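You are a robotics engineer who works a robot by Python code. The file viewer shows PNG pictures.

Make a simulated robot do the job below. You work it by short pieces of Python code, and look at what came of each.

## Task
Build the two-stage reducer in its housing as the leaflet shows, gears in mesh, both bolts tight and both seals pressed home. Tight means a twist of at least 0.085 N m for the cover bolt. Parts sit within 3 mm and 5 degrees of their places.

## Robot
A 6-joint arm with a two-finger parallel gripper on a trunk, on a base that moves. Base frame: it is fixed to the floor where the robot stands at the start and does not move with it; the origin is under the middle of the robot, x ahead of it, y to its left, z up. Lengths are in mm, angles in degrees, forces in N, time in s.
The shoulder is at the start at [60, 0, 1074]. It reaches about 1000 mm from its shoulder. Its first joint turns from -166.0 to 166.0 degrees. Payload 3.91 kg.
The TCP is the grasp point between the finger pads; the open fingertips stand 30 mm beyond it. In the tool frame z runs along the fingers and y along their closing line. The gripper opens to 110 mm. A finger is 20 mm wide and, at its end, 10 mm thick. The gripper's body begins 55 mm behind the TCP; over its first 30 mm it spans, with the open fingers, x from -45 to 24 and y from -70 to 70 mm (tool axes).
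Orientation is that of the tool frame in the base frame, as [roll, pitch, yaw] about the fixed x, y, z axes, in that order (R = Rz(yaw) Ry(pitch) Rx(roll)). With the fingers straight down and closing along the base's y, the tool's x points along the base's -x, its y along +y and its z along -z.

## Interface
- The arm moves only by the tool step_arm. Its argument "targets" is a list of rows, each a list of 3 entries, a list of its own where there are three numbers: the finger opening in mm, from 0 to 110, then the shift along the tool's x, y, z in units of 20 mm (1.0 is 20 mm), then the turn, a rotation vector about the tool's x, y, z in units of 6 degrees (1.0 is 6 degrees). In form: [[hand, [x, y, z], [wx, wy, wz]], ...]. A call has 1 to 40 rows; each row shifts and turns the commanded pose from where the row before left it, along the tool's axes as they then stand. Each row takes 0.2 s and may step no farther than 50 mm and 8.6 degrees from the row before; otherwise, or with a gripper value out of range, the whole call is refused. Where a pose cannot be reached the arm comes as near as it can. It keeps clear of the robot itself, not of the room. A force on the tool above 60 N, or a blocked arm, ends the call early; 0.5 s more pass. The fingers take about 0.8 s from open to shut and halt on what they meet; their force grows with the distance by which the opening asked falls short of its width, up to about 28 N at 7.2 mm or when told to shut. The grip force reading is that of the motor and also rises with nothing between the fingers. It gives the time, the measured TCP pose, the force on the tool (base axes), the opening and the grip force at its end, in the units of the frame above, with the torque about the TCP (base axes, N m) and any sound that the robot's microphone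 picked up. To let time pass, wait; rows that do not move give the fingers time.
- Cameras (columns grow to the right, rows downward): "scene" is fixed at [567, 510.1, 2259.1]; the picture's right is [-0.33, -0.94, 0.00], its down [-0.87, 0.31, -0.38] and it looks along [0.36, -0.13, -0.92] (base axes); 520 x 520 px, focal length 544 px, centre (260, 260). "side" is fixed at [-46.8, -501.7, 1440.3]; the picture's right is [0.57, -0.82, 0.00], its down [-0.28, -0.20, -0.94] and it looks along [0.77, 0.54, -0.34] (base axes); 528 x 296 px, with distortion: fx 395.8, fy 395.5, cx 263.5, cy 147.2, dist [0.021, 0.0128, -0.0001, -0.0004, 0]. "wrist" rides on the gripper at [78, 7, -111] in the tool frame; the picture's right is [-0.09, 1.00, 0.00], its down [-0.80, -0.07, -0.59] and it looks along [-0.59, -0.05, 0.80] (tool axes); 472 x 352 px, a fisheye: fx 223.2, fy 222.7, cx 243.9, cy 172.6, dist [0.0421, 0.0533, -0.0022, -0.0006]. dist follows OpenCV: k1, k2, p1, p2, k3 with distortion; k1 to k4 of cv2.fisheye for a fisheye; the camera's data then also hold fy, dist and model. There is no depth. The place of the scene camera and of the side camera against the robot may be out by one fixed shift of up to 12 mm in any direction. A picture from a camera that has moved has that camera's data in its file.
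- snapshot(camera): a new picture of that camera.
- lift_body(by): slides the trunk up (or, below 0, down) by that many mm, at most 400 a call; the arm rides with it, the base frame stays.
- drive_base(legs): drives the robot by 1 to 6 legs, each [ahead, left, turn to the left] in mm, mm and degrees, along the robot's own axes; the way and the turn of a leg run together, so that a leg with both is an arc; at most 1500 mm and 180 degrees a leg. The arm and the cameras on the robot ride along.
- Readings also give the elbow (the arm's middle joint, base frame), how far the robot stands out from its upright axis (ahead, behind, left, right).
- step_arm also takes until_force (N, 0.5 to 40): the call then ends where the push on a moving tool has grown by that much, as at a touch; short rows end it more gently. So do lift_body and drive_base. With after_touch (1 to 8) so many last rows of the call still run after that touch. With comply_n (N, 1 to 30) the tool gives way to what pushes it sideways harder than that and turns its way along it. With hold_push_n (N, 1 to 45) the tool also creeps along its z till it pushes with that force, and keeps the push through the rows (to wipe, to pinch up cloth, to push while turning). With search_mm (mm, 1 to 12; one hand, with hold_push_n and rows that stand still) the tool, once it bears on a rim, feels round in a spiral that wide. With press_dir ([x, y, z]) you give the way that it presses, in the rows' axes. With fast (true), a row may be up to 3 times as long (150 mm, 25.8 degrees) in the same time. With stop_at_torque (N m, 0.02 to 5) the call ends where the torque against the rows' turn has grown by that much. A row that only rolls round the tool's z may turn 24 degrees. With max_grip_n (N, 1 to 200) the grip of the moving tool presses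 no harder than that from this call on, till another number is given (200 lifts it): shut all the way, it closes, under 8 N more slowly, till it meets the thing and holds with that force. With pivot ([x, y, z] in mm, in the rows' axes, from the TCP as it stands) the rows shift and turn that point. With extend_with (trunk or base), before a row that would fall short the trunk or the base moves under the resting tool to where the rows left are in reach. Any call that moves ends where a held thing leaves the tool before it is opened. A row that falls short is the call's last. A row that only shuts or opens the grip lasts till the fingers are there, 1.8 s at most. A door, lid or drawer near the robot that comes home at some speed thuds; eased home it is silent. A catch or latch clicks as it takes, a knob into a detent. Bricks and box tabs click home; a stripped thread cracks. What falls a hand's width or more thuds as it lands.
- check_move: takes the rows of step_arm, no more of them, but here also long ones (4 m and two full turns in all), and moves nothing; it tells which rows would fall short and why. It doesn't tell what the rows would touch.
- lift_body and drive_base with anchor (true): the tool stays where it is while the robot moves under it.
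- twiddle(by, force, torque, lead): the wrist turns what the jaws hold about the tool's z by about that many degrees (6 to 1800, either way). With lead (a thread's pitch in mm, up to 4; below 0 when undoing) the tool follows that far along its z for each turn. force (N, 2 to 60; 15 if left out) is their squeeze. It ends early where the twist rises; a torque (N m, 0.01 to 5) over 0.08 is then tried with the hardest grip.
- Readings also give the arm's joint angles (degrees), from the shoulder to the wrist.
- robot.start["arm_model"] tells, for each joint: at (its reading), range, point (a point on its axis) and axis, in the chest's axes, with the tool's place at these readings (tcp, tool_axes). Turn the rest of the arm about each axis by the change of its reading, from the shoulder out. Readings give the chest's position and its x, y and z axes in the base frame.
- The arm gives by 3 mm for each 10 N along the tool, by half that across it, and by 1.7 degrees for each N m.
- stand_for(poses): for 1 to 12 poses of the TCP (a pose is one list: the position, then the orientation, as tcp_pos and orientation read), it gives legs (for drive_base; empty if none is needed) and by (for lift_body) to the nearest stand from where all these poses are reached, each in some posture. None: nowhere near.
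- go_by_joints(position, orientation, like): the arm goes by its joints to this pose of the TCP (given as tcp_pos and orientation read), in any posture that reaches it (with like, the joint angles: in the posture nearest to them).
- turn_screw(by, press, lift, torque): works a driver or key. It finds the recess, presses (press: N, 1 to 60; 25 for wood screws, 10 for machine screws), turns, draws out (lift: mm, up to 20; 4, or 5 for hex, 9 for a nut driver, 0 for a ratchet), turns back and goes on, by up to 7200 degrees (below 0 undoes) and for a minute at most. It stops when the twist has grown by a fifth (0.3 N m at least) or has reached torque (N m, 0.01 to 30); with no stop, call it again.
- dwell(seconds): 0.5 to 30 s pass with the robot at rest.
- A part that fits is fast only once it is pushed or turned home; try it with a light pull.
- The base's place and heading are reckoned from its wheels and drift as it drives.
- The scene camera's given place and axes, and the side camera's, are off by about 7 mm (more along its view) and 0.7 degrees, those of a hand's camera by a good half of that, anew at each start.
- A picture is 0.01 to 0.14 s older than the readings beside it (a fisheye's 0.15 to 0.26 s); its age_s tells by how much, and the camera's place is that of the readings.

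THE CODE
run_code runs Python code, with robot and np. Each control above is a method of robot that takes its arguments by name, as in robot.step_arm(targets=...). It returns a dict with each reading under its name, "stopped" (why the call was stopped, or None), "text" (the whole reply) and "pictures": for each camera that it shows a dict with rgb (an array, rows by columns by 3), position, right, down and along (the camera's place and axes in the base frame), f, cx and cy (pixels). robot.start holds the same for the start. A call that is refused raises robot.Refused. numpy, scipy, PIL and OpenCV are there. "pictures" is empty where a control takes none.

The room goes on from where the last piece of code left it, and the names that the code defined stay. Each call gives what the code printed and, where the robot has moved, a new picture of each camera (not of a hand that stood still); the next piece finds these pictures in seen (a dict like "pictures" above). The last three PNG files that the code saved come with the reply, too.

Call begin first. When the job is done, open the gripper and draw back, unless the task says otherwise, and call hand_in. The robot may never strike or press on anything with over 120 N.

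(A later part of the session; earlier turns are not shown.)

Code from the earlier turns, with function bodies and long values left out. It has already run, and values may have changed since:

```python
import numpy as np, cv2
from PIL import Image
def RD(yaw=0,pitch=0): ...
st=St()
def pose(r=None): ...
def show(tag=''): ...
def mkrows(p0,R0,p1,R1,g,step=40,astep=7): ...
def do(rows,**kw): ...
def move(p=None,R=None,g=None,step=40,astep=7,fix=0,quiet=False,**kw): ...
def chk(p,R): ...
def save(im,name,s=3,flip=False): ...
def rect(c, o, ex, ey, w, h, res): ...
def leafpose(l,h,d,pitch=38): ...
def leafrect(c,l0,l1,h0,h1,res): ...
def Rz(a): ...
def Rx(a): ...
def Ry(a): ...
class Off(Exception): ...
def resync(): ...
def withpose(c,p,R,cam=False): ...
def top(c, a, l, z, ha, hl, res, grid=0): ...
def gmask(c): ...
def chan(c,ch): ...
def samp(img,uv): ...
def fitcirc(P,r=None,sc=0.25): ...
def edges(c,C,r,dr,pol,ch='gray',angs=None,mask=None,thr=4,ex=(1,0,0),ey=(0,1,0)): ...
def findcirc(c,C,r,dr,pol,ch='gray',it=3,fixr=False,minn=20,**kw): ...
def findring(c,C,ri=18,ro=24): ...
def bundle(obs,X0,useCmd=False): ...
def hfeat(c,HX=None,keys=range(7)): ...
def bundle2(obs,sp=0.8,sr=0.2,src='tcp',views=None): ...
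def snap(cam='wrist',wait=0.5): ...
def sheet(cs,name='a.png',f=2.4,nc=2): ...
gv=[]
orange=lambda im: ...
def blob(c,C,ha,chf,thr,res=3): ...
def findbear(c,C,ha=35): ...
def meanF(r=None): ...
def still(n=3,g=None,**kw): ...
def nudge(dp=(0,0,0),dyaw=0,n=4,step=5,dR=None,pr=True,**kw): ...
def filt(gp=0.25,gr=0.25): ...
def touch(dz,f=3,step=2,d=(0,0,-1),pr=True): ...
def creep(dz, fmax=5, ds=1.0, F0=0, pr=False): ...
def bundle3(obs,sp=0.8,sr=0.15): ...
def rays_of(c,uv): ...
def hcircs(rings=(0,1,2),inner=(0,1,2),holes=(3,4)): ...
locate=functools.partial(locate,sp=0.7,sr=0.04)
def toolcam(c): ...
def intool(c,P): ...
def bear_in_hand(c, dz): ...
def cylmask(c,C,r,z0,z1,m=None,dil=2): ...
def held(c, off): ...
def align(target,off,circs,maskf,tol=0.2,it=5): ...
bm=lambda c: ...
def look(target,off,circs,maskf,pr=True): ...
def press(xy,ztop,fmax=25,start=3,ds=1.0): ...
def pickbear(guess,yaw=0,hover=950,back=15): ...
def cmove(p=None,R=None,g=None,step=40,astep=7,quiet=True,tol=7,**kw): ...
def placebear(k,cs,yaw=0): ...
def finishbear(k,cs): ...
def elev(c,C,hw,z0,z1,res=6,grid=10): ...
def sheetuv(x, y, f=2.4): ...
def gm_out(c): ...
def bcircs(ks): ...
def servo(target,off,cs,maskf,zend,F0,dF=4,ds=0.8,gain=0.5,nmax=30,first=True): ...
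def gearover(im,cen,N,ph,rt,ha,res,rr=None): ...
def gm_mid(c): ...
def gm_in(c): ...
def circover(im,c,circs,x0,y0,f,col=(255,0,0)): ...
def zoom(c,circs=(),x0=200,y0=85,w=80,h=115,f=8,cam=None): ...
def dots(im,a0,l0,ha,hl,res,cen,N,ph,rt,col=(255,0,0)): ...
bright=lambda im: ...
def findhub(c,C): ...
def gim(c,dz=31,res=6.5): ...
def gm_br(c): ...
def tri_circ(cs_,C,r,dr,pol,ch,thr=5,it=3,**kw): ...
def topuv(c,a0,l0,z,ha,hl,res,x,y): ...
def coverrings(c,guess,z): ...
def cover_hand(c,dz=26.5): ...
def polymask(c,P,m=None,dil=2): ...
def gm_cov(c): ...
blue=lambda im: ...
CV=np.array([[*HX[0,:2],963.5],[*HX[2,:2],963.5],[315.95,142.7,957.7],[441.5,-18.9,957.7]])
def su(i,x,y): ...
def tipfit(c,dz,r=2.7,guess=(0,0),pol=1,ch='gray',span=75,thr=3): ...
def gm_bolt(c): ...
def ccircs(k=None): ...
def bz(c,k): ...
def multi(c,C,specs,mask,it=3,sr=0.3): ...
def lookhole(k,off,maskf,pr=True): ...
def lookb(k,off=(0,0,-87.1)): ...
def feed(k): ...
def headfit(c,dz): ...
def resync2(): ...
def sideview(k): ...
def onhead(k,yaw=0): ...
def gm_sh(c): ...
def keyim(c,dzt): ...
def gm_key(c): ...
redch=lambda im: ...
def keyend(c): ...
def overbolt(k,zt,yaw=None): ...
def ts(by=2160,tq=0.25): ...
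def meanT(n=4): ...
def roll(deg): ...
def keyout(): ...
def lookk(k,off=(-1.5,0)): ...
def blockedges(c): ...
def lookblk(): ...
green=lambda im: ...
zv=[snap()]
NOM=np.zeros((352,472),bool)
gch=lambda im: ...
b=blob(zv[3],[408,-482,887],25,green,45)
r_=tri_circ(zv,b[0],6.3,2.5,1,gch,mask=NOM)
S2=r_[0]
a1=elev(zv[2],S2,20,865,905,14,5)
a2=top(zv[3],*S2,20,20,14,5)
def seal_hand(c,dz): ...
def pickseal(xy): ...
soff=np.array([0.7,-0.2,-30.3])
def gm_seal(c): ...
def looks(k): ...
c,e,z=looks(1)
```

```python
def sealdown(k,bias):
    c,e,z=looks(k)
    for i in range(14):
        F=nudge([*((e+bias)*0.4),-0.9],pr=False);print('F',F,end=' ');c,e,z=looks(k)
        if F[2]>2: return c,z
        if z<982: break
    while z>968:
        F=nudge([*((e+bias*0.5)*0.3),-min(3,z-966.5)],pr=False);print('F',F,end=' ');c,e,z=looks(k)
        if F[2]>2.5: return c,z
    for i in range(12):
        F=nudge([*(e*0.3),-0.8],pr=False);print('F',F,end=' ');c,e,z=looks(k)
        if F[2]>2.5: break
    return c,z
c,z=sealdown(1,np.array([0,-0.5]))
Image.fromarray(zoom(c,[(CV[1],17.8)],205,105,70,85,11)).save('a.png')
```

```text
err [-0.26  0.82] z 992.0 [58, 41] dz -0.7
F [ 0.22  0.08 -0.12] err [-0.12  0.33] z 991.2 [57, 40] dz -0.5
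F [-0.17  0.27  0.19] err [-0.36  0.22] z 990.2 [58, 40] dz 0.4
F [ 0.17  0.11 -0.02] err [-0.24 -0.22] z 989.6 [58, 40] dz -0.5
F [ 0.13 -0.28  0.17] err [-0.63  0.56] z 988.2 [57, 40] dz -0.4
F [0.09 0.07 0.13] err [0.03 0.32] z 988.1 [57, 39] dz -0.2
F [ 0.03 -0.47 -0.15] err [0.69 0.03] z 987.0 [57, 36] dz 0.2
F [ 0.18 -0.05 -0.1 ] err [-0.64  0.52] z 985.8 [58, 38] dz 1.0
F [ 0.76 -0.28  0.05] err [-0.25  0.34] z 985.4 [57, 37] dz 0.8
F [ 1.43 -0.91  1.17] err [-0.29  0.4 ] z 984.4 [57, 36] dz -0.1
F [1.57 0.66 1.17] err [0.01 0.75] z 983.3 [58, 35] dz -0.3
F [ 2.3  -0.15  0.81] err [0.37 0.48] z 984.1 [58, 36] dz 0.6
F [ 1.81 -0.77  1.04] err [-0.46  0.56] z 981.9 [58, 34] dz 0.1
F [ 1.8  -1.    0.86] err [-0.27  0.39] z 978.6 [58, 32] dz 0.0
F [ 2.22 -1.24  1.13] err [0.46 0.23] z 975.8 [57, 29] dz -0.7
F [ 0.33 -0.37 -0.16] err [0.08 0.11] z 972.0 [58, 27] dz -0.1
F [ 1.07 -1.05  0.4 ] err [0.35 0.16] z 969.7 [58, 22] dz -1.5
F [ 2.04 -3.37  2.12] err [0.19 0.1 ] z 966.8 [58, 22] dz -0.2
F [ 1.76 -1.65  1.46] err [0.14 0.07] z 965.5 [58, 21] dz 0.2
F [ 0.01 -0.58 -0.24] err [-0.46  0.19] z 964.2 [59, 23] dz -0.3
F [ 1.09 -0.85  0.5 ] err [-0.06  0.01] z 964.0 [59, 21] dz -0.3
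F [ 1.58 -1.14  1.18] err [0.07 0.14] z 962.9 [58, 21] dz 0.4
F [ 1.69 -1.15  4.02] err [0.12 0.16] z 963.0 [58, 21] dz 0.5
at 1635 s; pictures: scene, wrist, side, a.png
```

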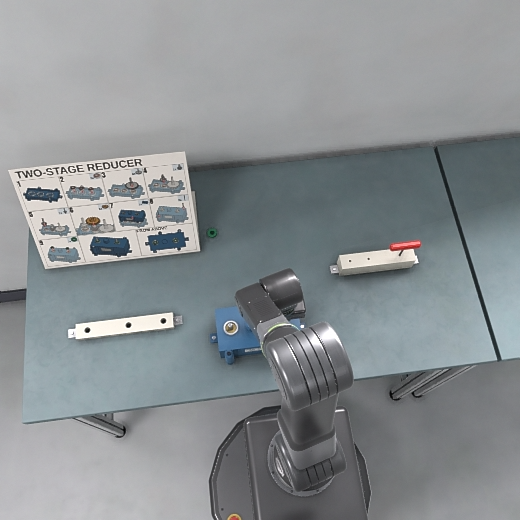

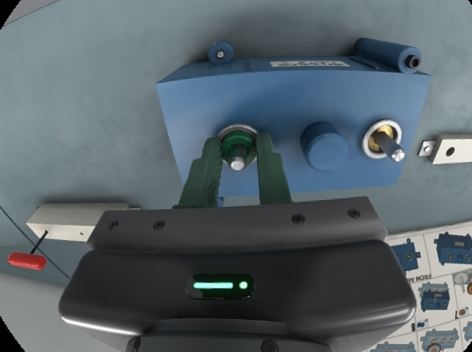

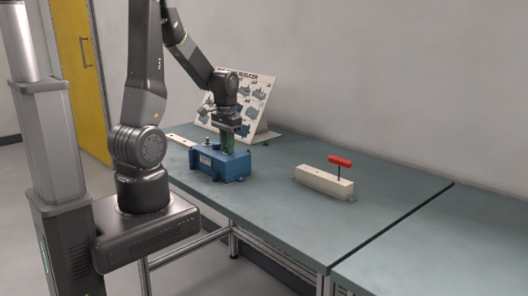

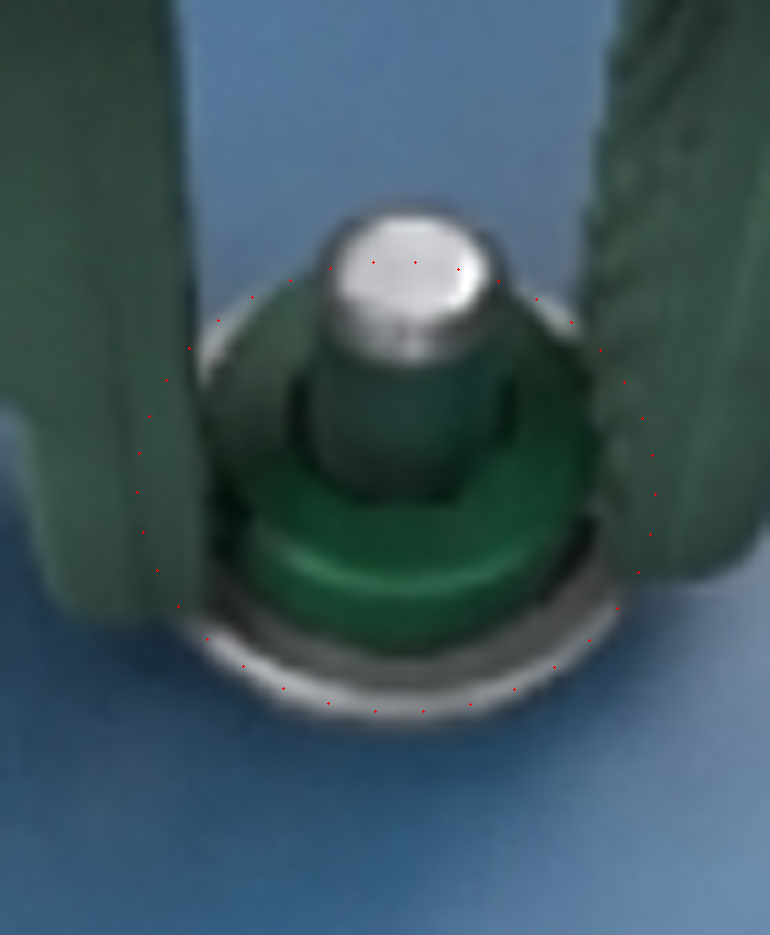

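```python
print(st.cp, st.grip, pose())
```

```text
[377.9   13.53 993.7 ] 0 (array([377.35,  12.83, 992.8 ]), array([[-1., -0.,  0.],
       [-0.,  1., -0.],
       [-0., -0., -1.]]))
at 1635 s; pictures: none, as the robot has not moved
```

```python
nudge([0,0,0.8])
still(6,g=34);show()
nudge([0,0,4]);c1=snap()
cmove([st.cp[0],st.cp[1],1012],step=8);c2=snap()
sheet([c1,c2],'a.png')
```

```text
cmd [377.9   13.53 994.5 ] yaw 0.1 meas [377.35  12.83 992.8 ] F [ 1.85 -1.34  4.01] T [ 0.03 -0.08 -0.02] w 24.9
 p [377.42  12.95 992.9 ] ypr [ 0.1 -0.1 -0.1] F [-0.36 -0.69  0.6 ] T [ 0.02 -0.01  0.  ] w 34.2 gf 0.1 stop None mean force: [-0.05, -0.25, 0.73] | joints allow a turn about the tool's z of: [150.0, -180.0]
cmd [377.9   13.53 998.5 ] yaw 0.1 meas [378.06  13.29 996.7 ] F [-0.08  0.09  0.08] T [ 0.   -0.01 -0.05] w 34.2
at 1641 s; pictures: scene, wrist, side, a.png
```

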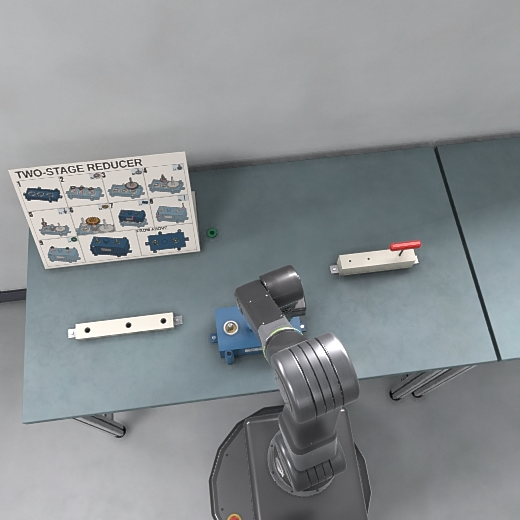

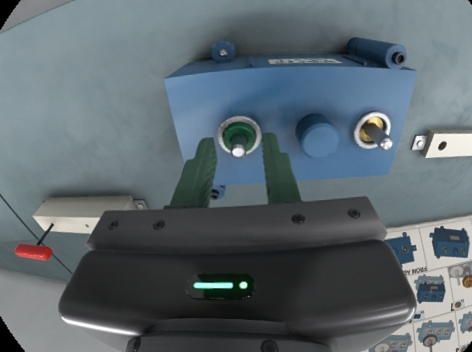

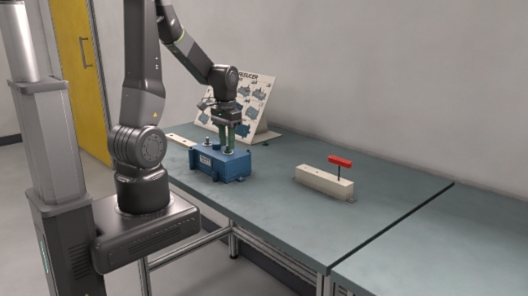

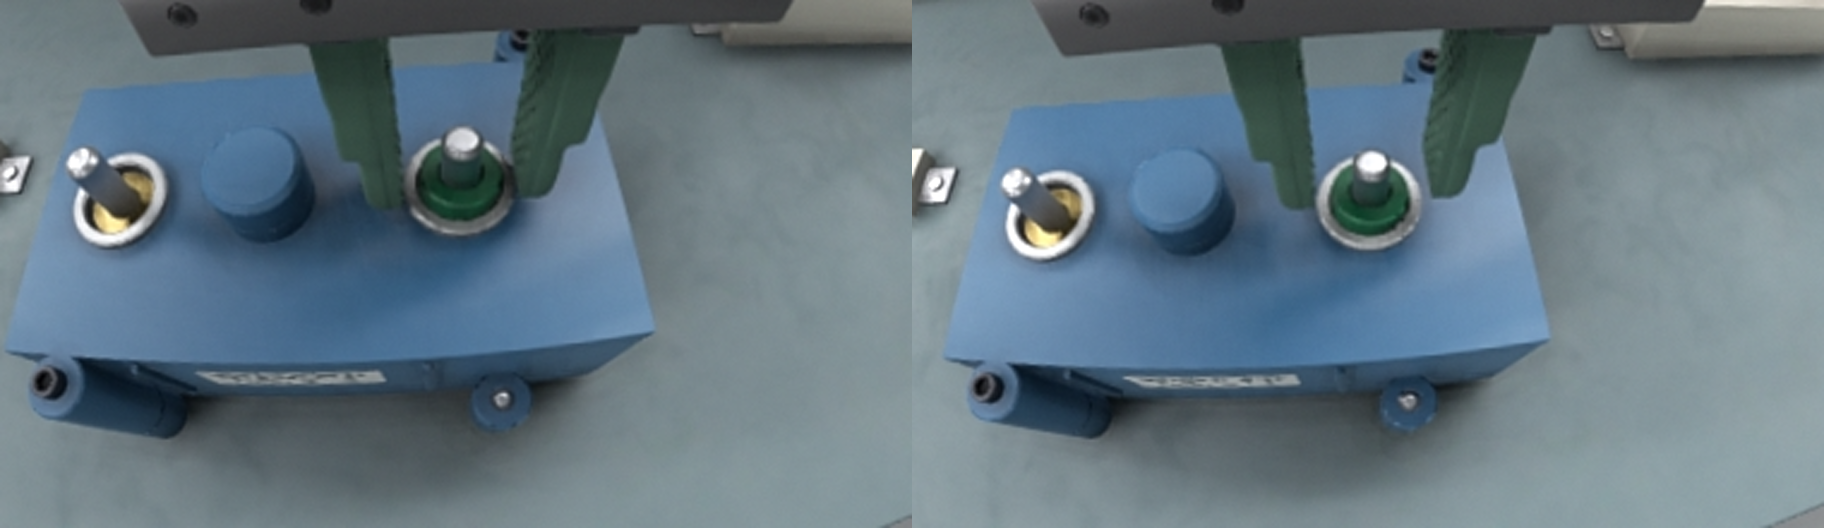

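```python
still(6,g=15,max_grip_n=200);show()
c1=snap(wait=0);c1=locate(c1,ccircs()[:2],pr=False,sr=0.015,sp=0.5);print(c1['vt'][0],c1['tcp'][0])
cmove([st.cp[0],st.cp[1],1006],step=5)
zc=creep(12,2,0.8,pr=True)
c2=snap(wait=0);sheet([c1,c2],'a.png')
```

```text
p [ 377.84   12.94 1012.5 ] ypr [ 0.1 -0.1 -0.1] F [ 0.77 -0.24  0.5 ] T [ 0.03 -0.03  0.01] w 14.8 gf 0.0 stop None mean force: [-0.07, 0.08, 0.05] | joints allow a turn about the tool's z of: [150.0, -180.0]
[ 377.31   12.92 1011.08] [ 377.84   12.94 1012.5 ]
cmd [ 377.9    13.53 1005.2 ] yaw 0.1 meas [ 376.45   12.73 1004.5 ] F [-0.2   0.09 -0.17] T [ 0.01 -0.01 -0.01] w 14.8
cmd [ 377.9    13.53 1004.4 ] yaw 0.1 meas [ 377.28   13.12 1003.2 ] F [0.66 0.49 0.3 ] T [-0.01  0.01 -0.03] w 14.8
cmd [ 377.9    13.53 1003.6 ] yaw 0.1 meas [ 377.28   13.12 1003.2 ] F [-0.31  0.4   0.01] T [-0.03  0.03 -0.03] w 14.8
cmd [ 377.9    13.53 1002.8 ] yaw 0.1 meas [ 376.84   13.74 1000.7 ] F [ 0.08  0.59 -0.22] T [-0.01 -0.    0.02] w 14.8
cmd [ 377.9    13.53 1002.  ] yaw 0.1 meas [ 376.74   13.72 1000.7 ] F [-0.07  0.01  0.24] T [-0.    0.05 -0.02] w 14.8
cmd [ 377.9    13.53 1001.2 ] yaw 0.1 meas [376.45  13.66 998.8 ] F [ 0.08 -0.03 -0.22] T [-0.05 -0.03  0.02] w 14.8
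cmd [ 377.9    13.53 1000.4 ] yaw 0.1 meas [376.92  13.86 998.5 ] F [0.07 0.02 0.41] T [-0.03 -0.02 -0.02] w 14.8
cmd [377.9   13.53 999.6 ] yaw 0.1 meas [376.92  13.86 998.5 ] F [ 0.02  0.01 -0.02] T [-0.01  0.01 -0.01] w 14.8
cmd [377.9   13.53 998.8 ] yaw 0.1 meas [377.22  13.42 998.  ] F [0.8  0.04 3.06] T [-0.   -0.03  0.02] w 14.7 heard: snap
contact cmd z 999.6 meas [377.22  13.42 998.  ] F [0.8  0.04 3.06]
at 1652 s; pictures: scene, wrist, side, a.png
```

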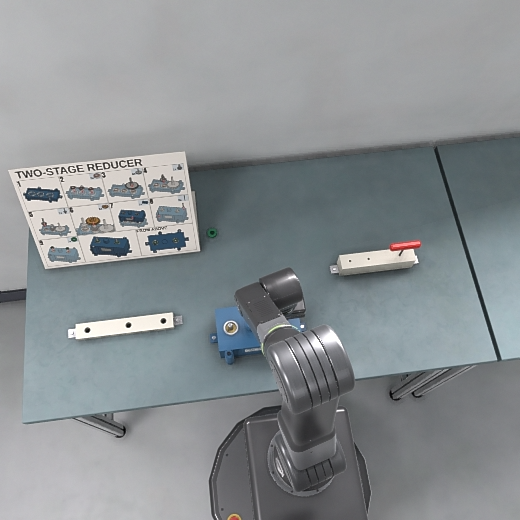

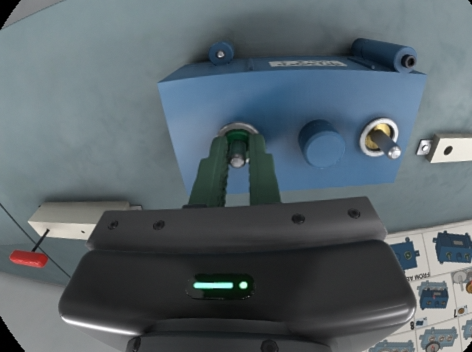

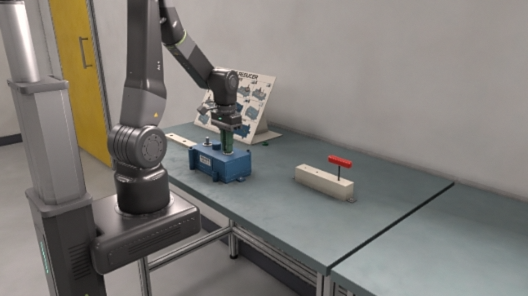

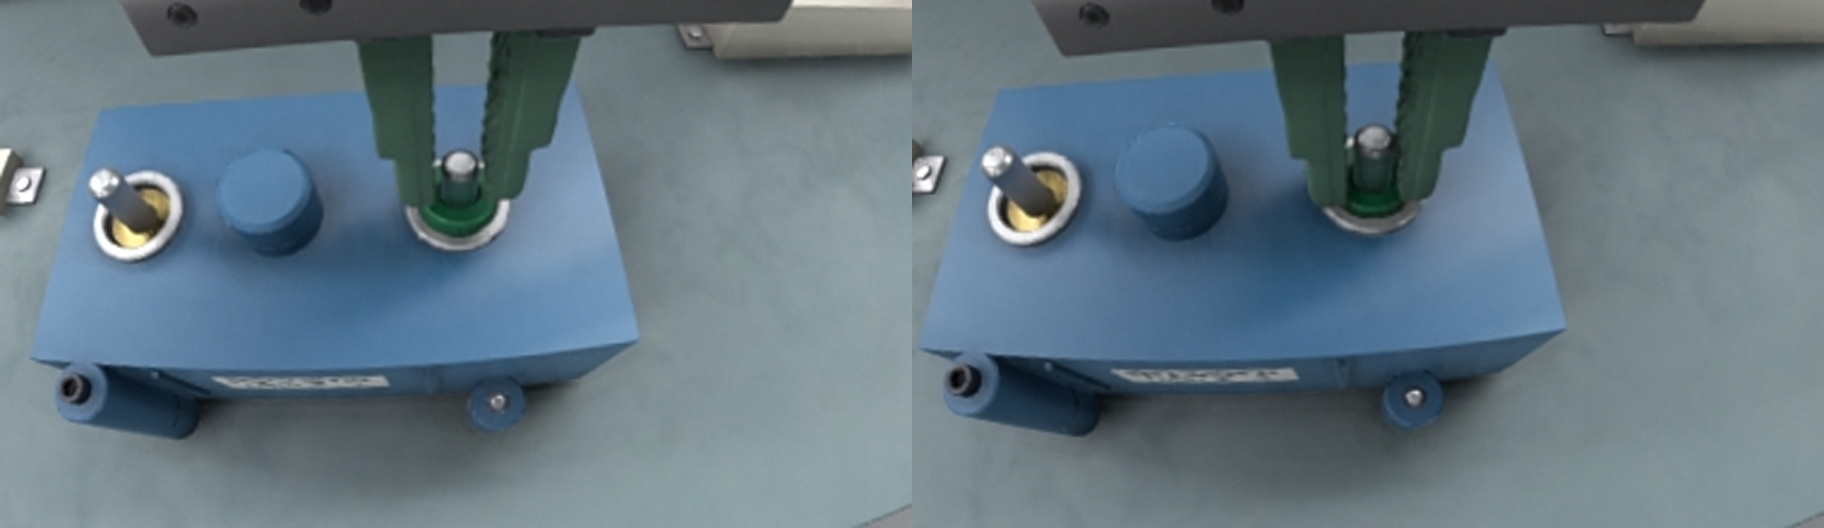

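```python
for i in range(14):
    F=nudge([0,0,-1.0],n=3)
    if F[2]>30: break
c2=snap(wait=0);c2=locate(c2,ccircs()[:2],pr=False,sr=0.015,sp=0.5);print(c2['vt'][0],c2['tcp'][0]);sheet([c2],'a.png',nc=1)
```

```text
cmd [377.9   13.53 997.8 ] yaw 0.1 meas [377.12  13.39 998.  ] F [0.25 0.21 2.78] T [-0.01 -0.01 -0.02] w 14.7
cmd [377.9   13.53 996.8 ] yaw 0.1 meas [377.05  13.27 998.  ] F [1.19 1.6  6.78] T [ 0.04 -0.02 -0.05] w 14.7
cmd [377.9   13.53 995.8 ] yaw 0.1 meas [377.16  13.2  998.  ] F [-1.16  2.14  9.72] T [0.07 0.02 0.02] w 14.8
cmd [377.9   13.53 994.8 ] yaw 0.1 meas [377.16  13.2  997.9 ] F [-1.25  2.14 14.64] T [0.04 0.03 0.  ] w 14.8
cmd [377.9   13.53 993.8 ] yaw 0.1 meas [377.19  13.1  997.9 ] F [-0.95  2.04 15.64] T [ 0.07 -0.01  0.01] w 14.7
cmd [377.9   13.53 992.8 ] yaw 0.1 meas [377.3   13.02 997.9 ] F [-1.51  2.18 17.72] T [ 0.08  0.11 -0.04] w 14.7
cmd [377.9   13.53 991.8 ] yaw 0.1 meas [377.38  13.14 997.9 ] F [-1.44 -0.3  20.76] T [-0.01 -0.    0.  ] w 14.7
cmd [377.9   13.53 990.8 ] yaw 0.1 meas [377.38  13.14 998.  ] F [-1.7  -1.1  23.65] T [0.01 0.05 0.02] w 14.6
cmd [377.9   13.53 989.8 ] yaw 0.1 meas [377.28  13.12 997.9 ] F [ 0.24 -1.34 26.08] T [-0.06  0.01  0.  ] w 14.6
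cmd [377.9   13.53 988.8 ] yaw 0.1 meas [377.26  13.22 997.9 ] F [ 0.07 -1.08 28.8 ] T [-0.05  0.03 -0.02] w 14.7
cmd [377.9   13.53 987.8 ] yaw 0.1 meas [377.46  13.26 997.9 ] F [-1.95 -0.76 31.9 ] T [-0.    0.06  0.01] w 14.7
[377.31  13.27 997.69] [377.46  13.26 997.9 ]
at 1662 s; pictures: scene, wrist, side, a.png
```

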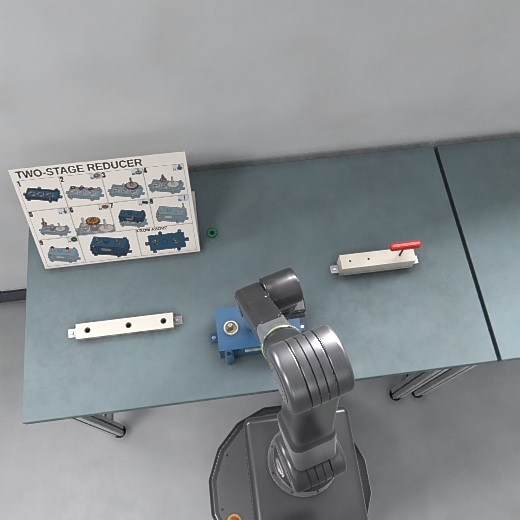

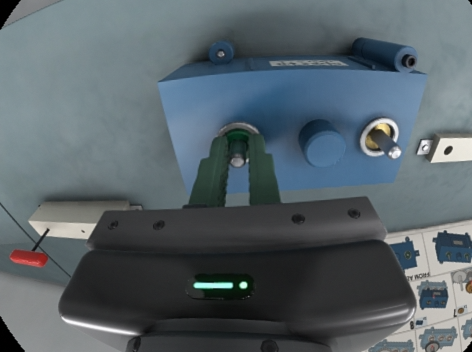

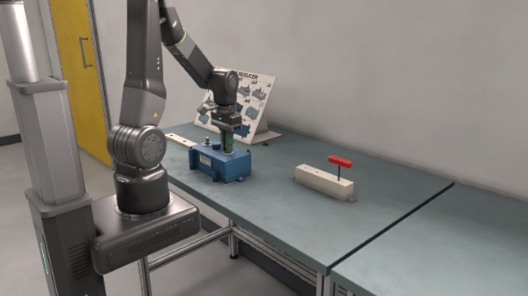

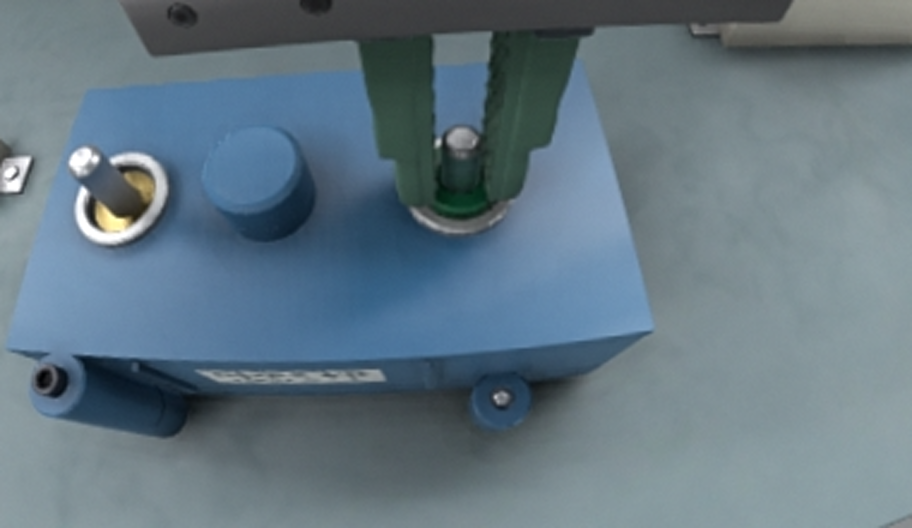

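```python
for i in range(4):
    F=nudge([0,0,-1.2],n=3)
    if F[2]>42: break
cmove([st.cp[0],st.cp[1],999],step=4,tol=20);nudge([0,0,3]);still(4,g=30)
cmove([st.cp[0],st.cp[1],1035],step=10)
cmove([CV[1,0],CV[1,1],1040],RD(90),g=50);cmove([CV[1,0],CV[1,1]-15,1035],Rz(90)@RD(0,38));c=snap()
c=locate(c,ccircs()[:2],pr=False,sr=0.02);e=elev(c,CV[1],22,945,995,14,5);Image.fromarray(e).save('a.png')
cmove([CV[1,0],CV[1,1],1045],RD(90))
import os,glob
print(sorted(glob.glob('*.png')))
```

```text
cmd [377.9   13.53 986.6 ] yaw 0.1 meas [377.55  13.28 997.9 ] F [-1.86 -0.92 34.63] T [-0.01  0.1   0.03] w 14.6
cmd [377.9   13.53 985.4 ] yaw 0.1 meas [377.55  13.28 997.9 ] F [ 0.01 -1.46 37.4 ] T [0.   0.03 0.01] w 14.6
cmd [377.9   13.53 984.2 ] yaw 0.1 meas [377.55  13.28 997.9 ] F [-0.37 -1.82 42.72] T [-0.01  0.06 -0.02] w 14.6
cmd [ 377.9    13.53 1002.  ] yaw 0.1 meas [377.34  13.34 999.8 ] F [-0.07  0.05 -0.08] T [-0.    0.02 -0.01] w 15.2
['a.png', 'b.png', 'c.png']
at 1677 s; pictures: scene, wrist, side, a.png
```

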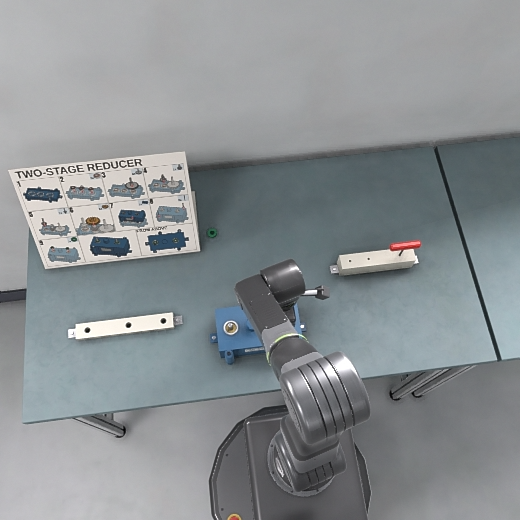

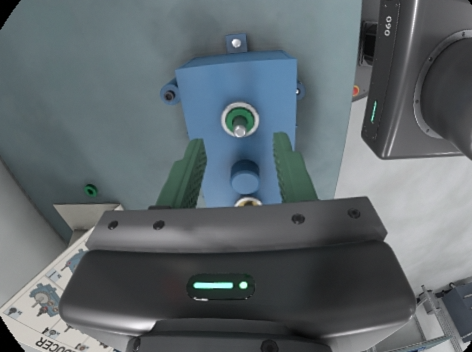

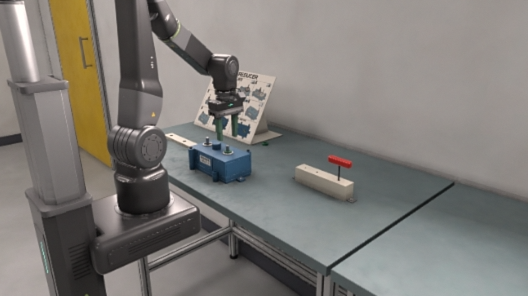

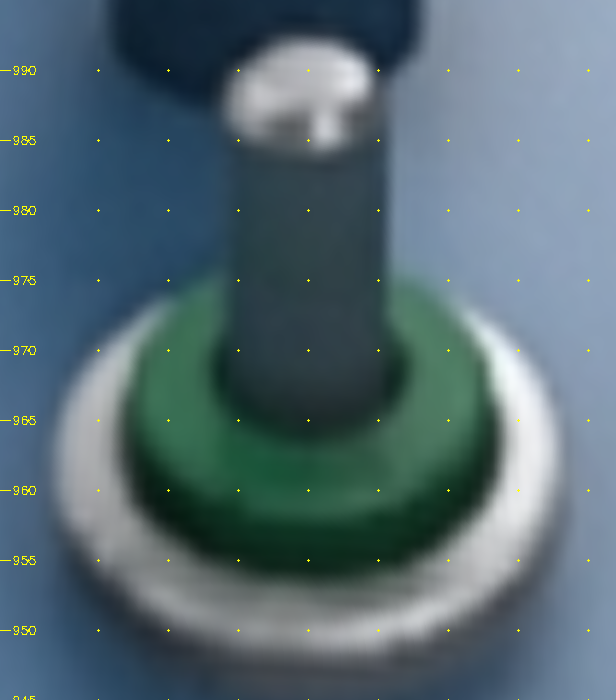

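```python
RL=Rx(18)@RD(90);print(RL)
sB=np.array([678.5,149.5,884.5])
tipoff=RL[:,2]*30
pB=sB-tipoff;print(pB)
print(chk(pB+[0,-60,40],RL))
cmove([450,20,1060],RD(90),g=40)
cmove([660,40,1010],RL)
cmove(pB+[0,-60,40],RL);c=snap()
Image.fromarray(top(c,678.5,149.5,888.7,45,60,8,10)).save('a.png');show()
```

```text
[[-0.   -1.    0.  ]
 [-0.95  0.    0.31]
 [-0.31  0.   -0.95]]
[678.5  140.23 913.03]
every row is in reach
 p [678.46  79.95 951.  ] ypr [90.1 17.8 -0.1] F [ 0.22 -0.05  0.3 ] T [-0.03  0.03  0.  ] w 39.7 gf 0.0 stop None mean force: [0.08, -0.07, 0.24]
at 1682 s; pictures: scene, wrist, side, a.png
```

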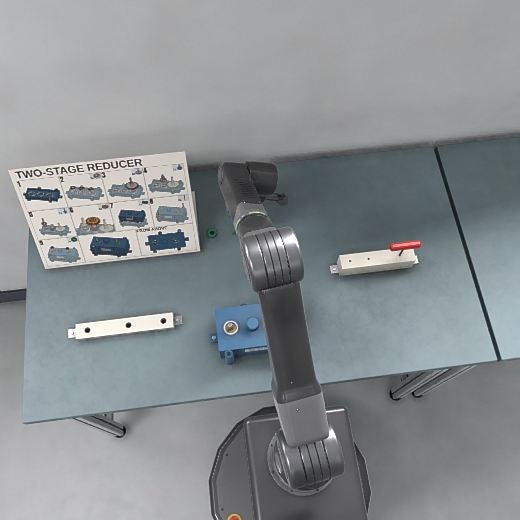

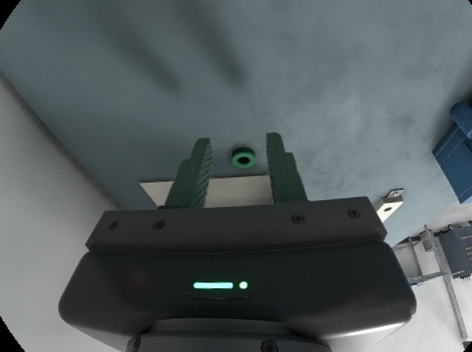

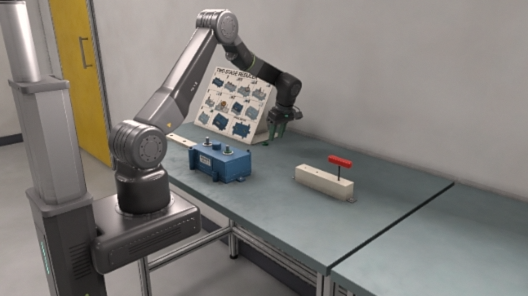

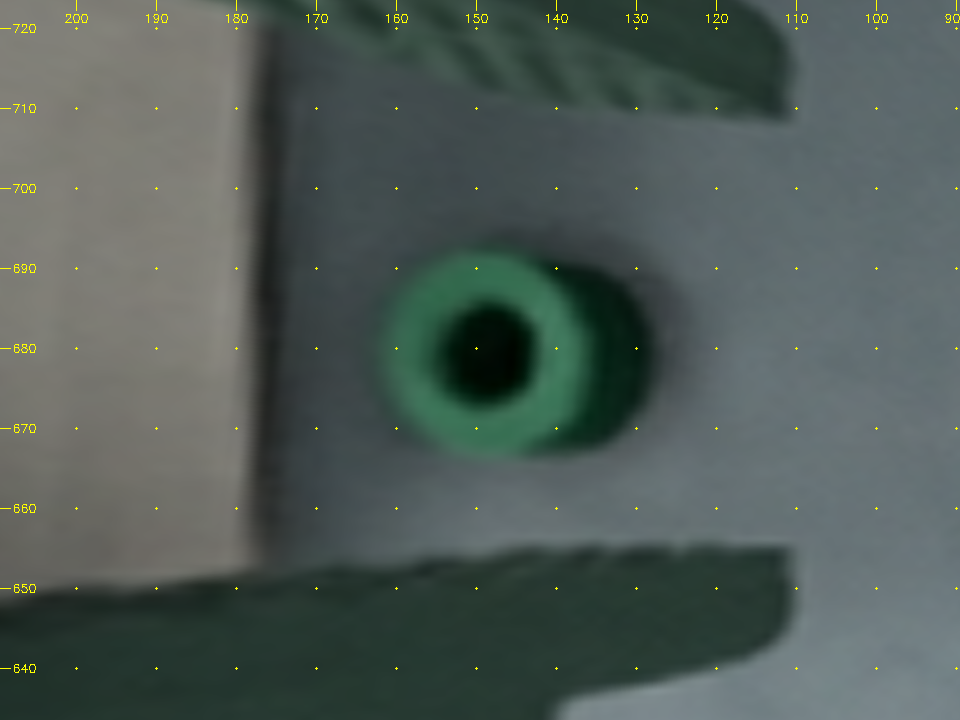

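```python
pB=np.array([679.2,149.0,884.5])-tipoff
cmove(pB+[0,-15,20],step=10);c1=snap()
cmove(pB+[0,0,8],step=5);c2=snap()
Image.fromarray(top(c2,678.5,149.5,888.7,35,50,8,10)).save('a.png');show()
s=snap('scene');Image.fromarray(cv2.resize(s['rgb'][140:280,150:300],None,fx=5,fy=5,interpolation=cv2.INTER_CUBIC)).save('b.png')
```

```text
p [680.43 138.95 921.  ] ypr [90.1 17.8 -0.1] F [ 0.26  0.67 -0.3 ] T [-0.    0.01  0.  ] w 39.7 gf 0.0 stop None mean force: [0.18, -0.2, 0.36]
at 1686 s; pictures: scene, wrist, side, a.png, b.png
```

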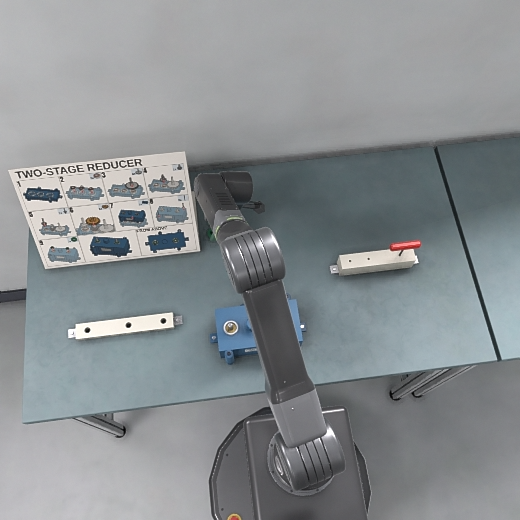

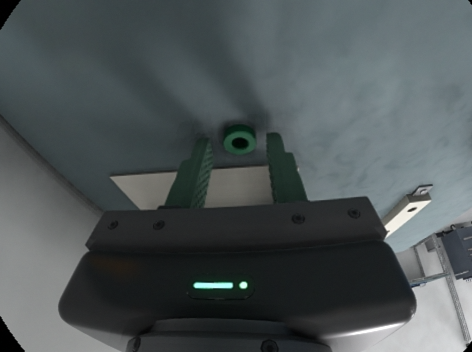

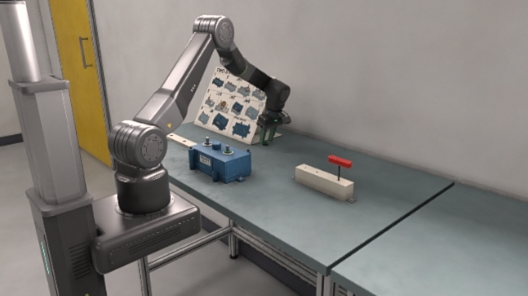

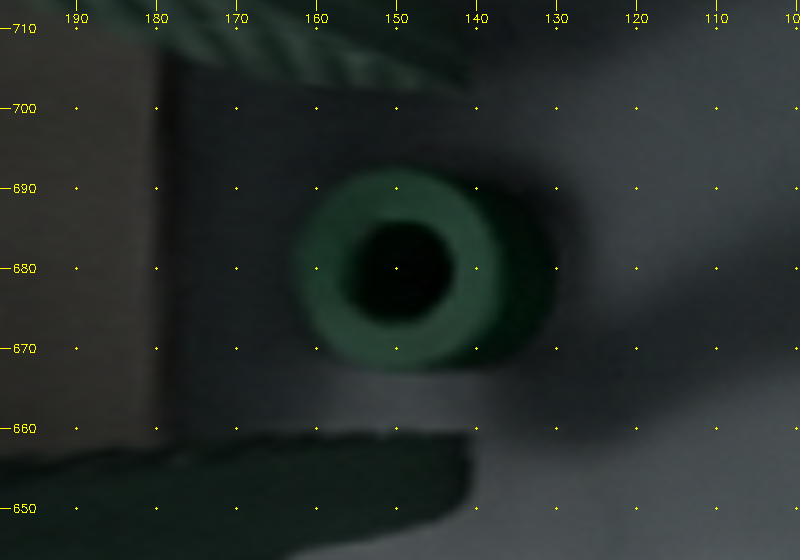

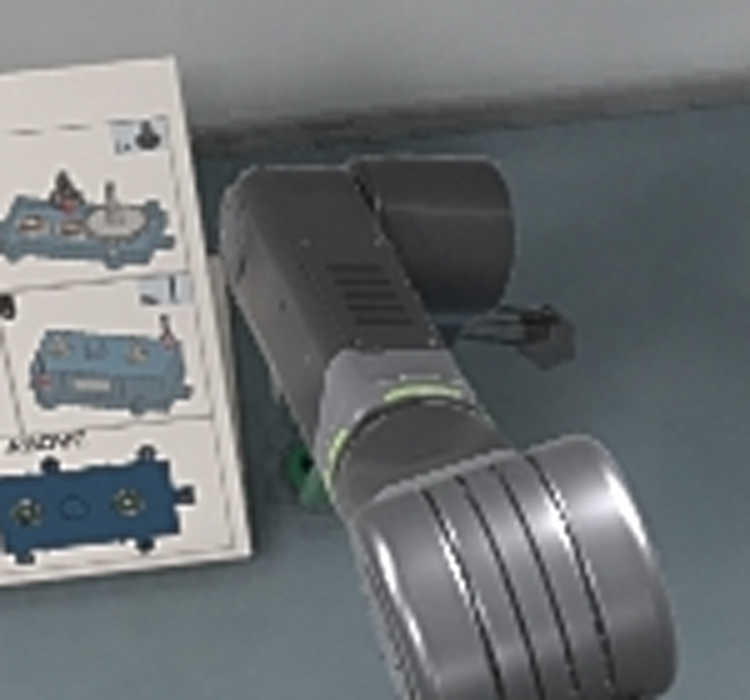

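```python
nudge([-0.7,1.5,-4],pr=False)
zc=creep(9,2,0.7,pr=True)
nudge([0,0,zc+1.3-st.cp[2]])
still(8,g=0,max_grip_n=10);show();c1=snap(wait=0)
nudge([0,-2,5]);c2=snap(wait=1)
Image.fromarray(np.hstack([zoom(c1),zoom(c2)])).save('a.png')
```

```text
cmd [678.5  141.23 916.33] yaw 90.0 meas [680.21 140.44 916.7 ] F [-0.1  -0.14 -0.15] T [-0.02 -0.    0.04] w 39.7
cmd [678.5  141.23 915.63] yaw 90.0 meas [678.78 139.51 916.  ] F [-0.02  0.26  0.3 ] T [ 0.01 -0.05  0.03] w 39.7
cmd [678.5  141.23 914.93] yaw 90.0 meas [678.87 139.53 916.1 ] F [-0.18 -0.13  0.05] T [0.02 0.01 0.  ] w 39.7
cmd [678.5  141.23 914.23] yaw 90.0 meas [678.42 140.66 914.2 ] F [ 0.33 -0.19  0.03] T [ 0.01 -0.01  0.  ] w 39.7
cmd [678.5  141.23 913.53] yaw 90.0 meas [679.3  141.78 914.4 ] F [-0.36 -0.13 -0.1 ] T [-0.    0.02  0.02] w 39.7
cmd [678.5  141.23 912.83] yaw 90.0 meas [679.3  141.78 914.4 ] F [-0.11 -0.29  0.  ] T [-0.   -0.03  0.  ] w 39.7
cmd [678.5  141.23 912.13] yaw 90.0 meas [679.51 141.31 912.8 ] F [-0.   -0.17  0.02] T [-0.01  0.02  0.  ] w 39.7
cmd [678.5  141.23 911.43] yaw 90.0 meas [678.09 141.72 911.2 ] F [0.19 0.06 0.17] T [ 0.01 -0.01 -0.02] w 39.7
cmd [678.5  141.23 910.73] yaw 90.0 meas [678.03 141.5  910.8 ] F [0.17 0.53 1.08] T [-0.   -0.04 -0.01] w 39.7
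cmd [678.5  141.23 910.03] yaw 90.0 meas [678.03 141.5  910.8 ] F [0.97 1.31 2.52] T [0.09 0.02 0.02] w 39.7
contact cmd z 910.7 meas [678.03 141.5  910.8 ] F [0.97 1.31 2.52]
cmd [678.5  141.23 911.96] yaw 90.0 meas [678.62 140.71 912.5 ] F [ 0.09 -0.02  0.31] T [0.01 0.01 0.02] w 39.7
 p [679.45 142.02 912.9 ] ypr [90.1 18.   0. ] F [-0.18  0.37 -0.1 ] T [-0.02  0.01  0.04] w 24.8 gf 8.0 stop None mean force: [0.01, 0.05, 0.1] | joints allow a turn about the tool's z of: [260.0, -80.0]
cmd [678.5  139.23 916.96] yaw 90.0 meas [677.52 138.72 916.6 ] F [-0.28 -0.2  -0.11] T [ 0.   -0.01  0.  ] w 24.8
at 1703 s; pictures: scene, wrist, side, a.png
```

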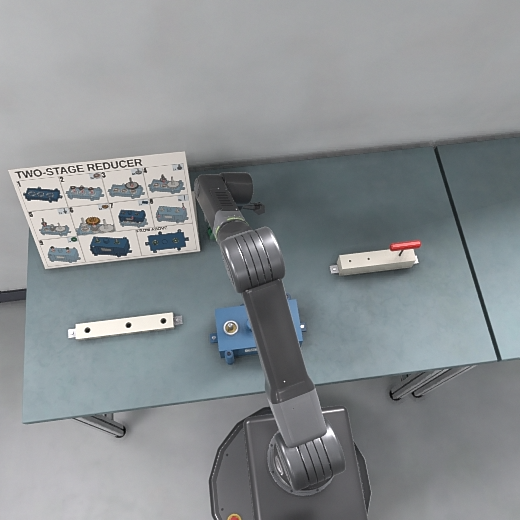

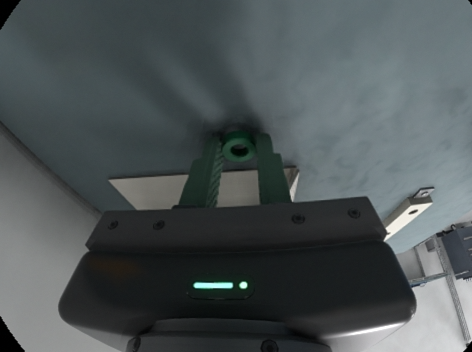

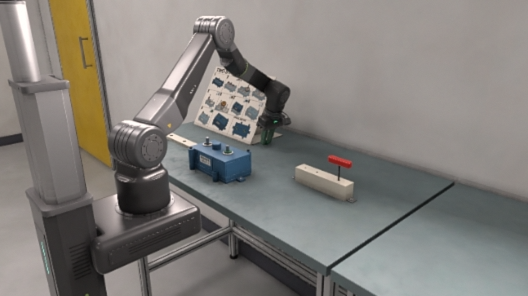

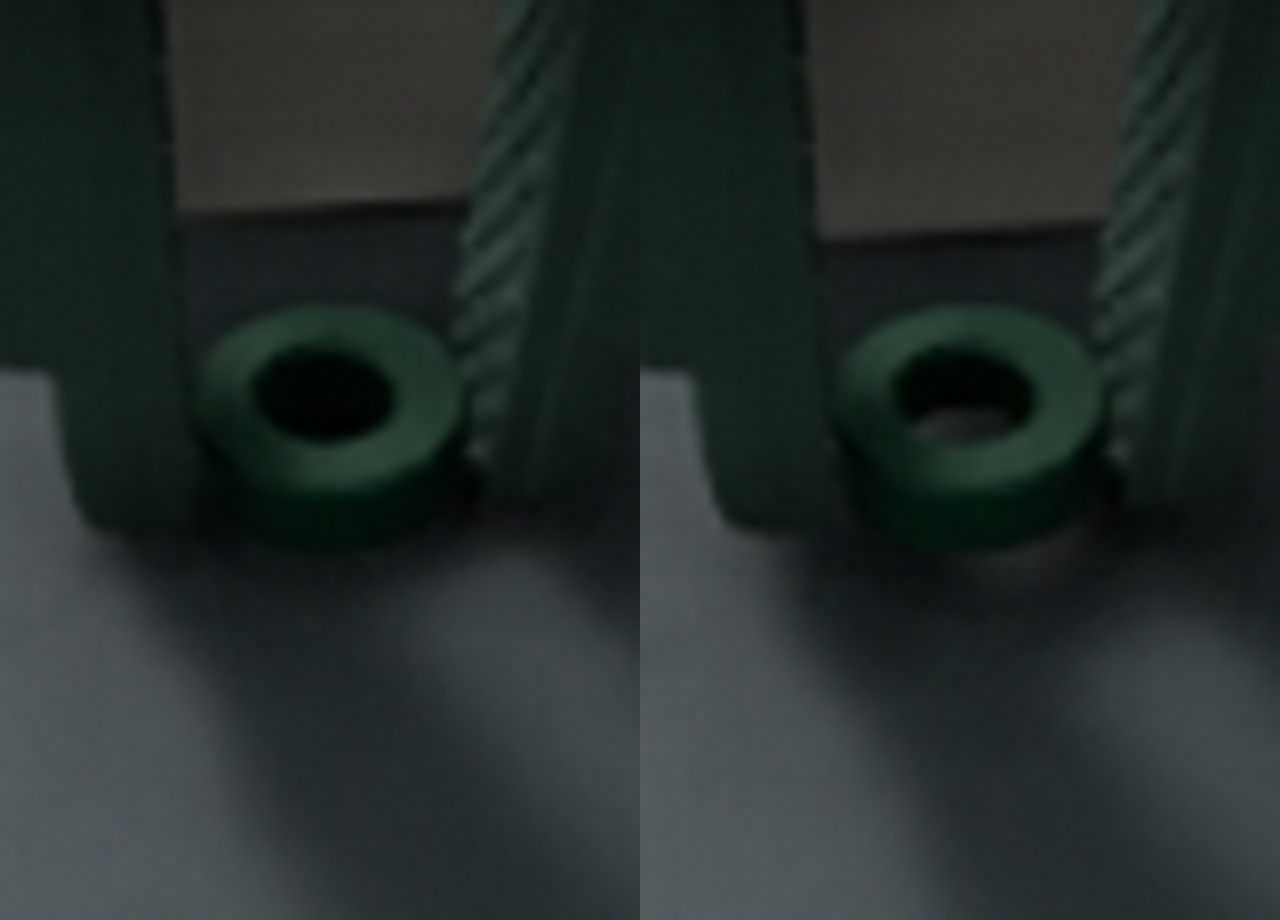

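```python
cmove([670,80,919],step=10);cmove([600,20,919],step=10);show()
zc=creep(10,1.2,0.8,pr=False)
nudge([0,0,0.3]);still(6,g=40);cmove(st.cp+[0,-5,20],step=8)
cmove([600,29,960],RD(0));c=snap()
Image.fromarray(top(c,600,29,888.7,30,30,10,10)).save('a.png');show()
```

```text
p [599.33  20.27 920.8 ] ypr [90.1 18.   0. ] F [-0.23 -0.36 -0.1 ] T [-0.01 -0.01  0.02] w 24.8 gf 8.2 stop None mean force: [-0.01, -0.26, 0.01] | joints allow a turn about the tool's z of: [270.0, -70.0]
contact cmd z 912.9 meas [599.85  20.69 911.4 ] F [ 0.07 -0.46  1.67]
cmd [599.73  20.11 912.82] yaw 90.1 meas [600.78  20.18 911.7 ] F [0.01 0.09 0.37] T [-0.01 -0.   -0.03] w 24.8
 p [601.03  28.83 958.2 ] ypr [-0.  -0.   0.2] F [-0.67  0.26  0.1 ] T [0.01 0.01 0.01] w 39.9 gf 0.1 stop None mean force: [0.32, -0.45, -0.19]
at 1723 s; pictures: scene, wrist, side, a.png
```

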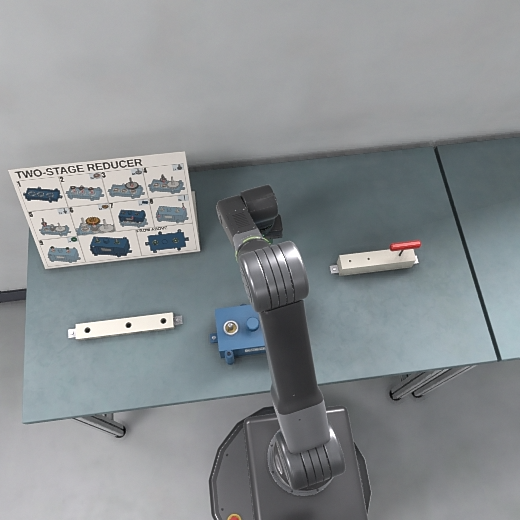

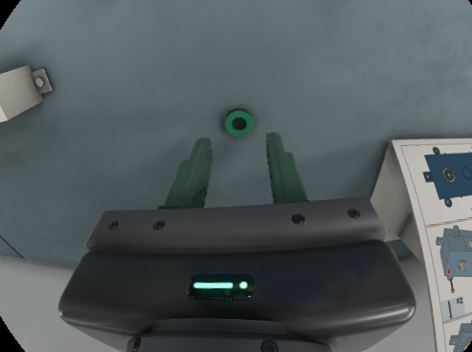

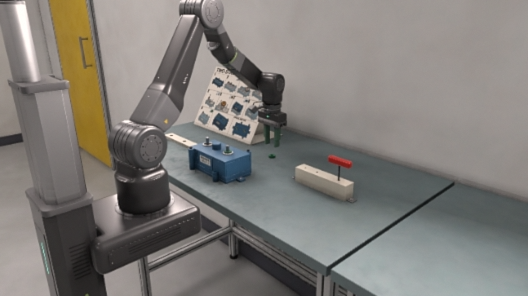

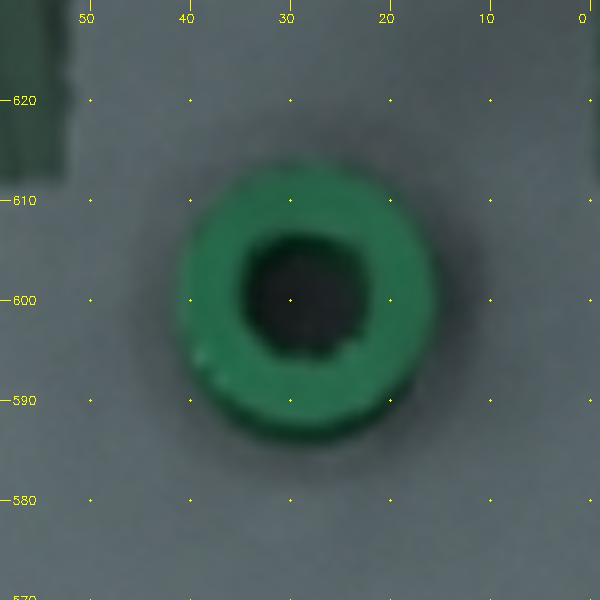

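```python
print('old soff',soff)
c,g=pickseal([600.4,28.4]);print(seal_hand(c,21.7));Image.fromarray(zoom(c)).save('a.png')
```

```text
old soff [  0.7  -0.2 -30.3]
(array([ -0.41,  -0.11, -25.9 ]), np.float64(6.399645632318994), 72, (array([-0.33, -0.2 ]), np.float64(12.93)))
contact cmd z 910.7 meas [602.01  29.05 909.6 ] F [0.4  0.88 5.07]
at touch (array([ -0.08,  -0.09, -21.3 ]), np.float64(6.417113061219608), 72, (array([ 0.1 , -0.35]), np.float64(12.91)))
cmd [600.4   28.4  911.97] yaw 0.0 meas [600.3   27.96 910.3 ] F [-0.05  0.08 -0.28] T [ 0.   -0.02 -0.01] w 38.2
 p [600.59  28.02 910.6 ] ypr [ 0.1 -0.1  0.1] F [ 1.03 -0.49  1.2 ] T [-0.03  0.   -0.04] w 24.7 gf 11.8 stop None mean force: [0.03, -0.38, 0.25] | joints allow a turn about the tool's z of: [160.0, -180.0]
(array([  0.62,   0.24, -22.5 ]), np.float64(6.43331789885231), 72, (array([-0.88,  0.11]), np.float64(14.28)))
cmd [600.4   28.4  917.97] yaw 0.0 meas [602.16  28.37 916.  ] F [ 0.05 -0.2   0.06] T [0.04 0.02 0.01] w 24.7
(array([  0.69,   0.15, -22.5 ]), np.float64(6.444969416959972), 72, (array([-0.84,  0.5 ]), np.float64(14.38)))
(array([  0.22,   0.22, -21.7 ]), np.float64(6.410390881266228), 72, (array([-1.3 ,  0.59]), np.float64(14.29)))
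at 1740 s; pictures: scene, wrist, side, a.png
```

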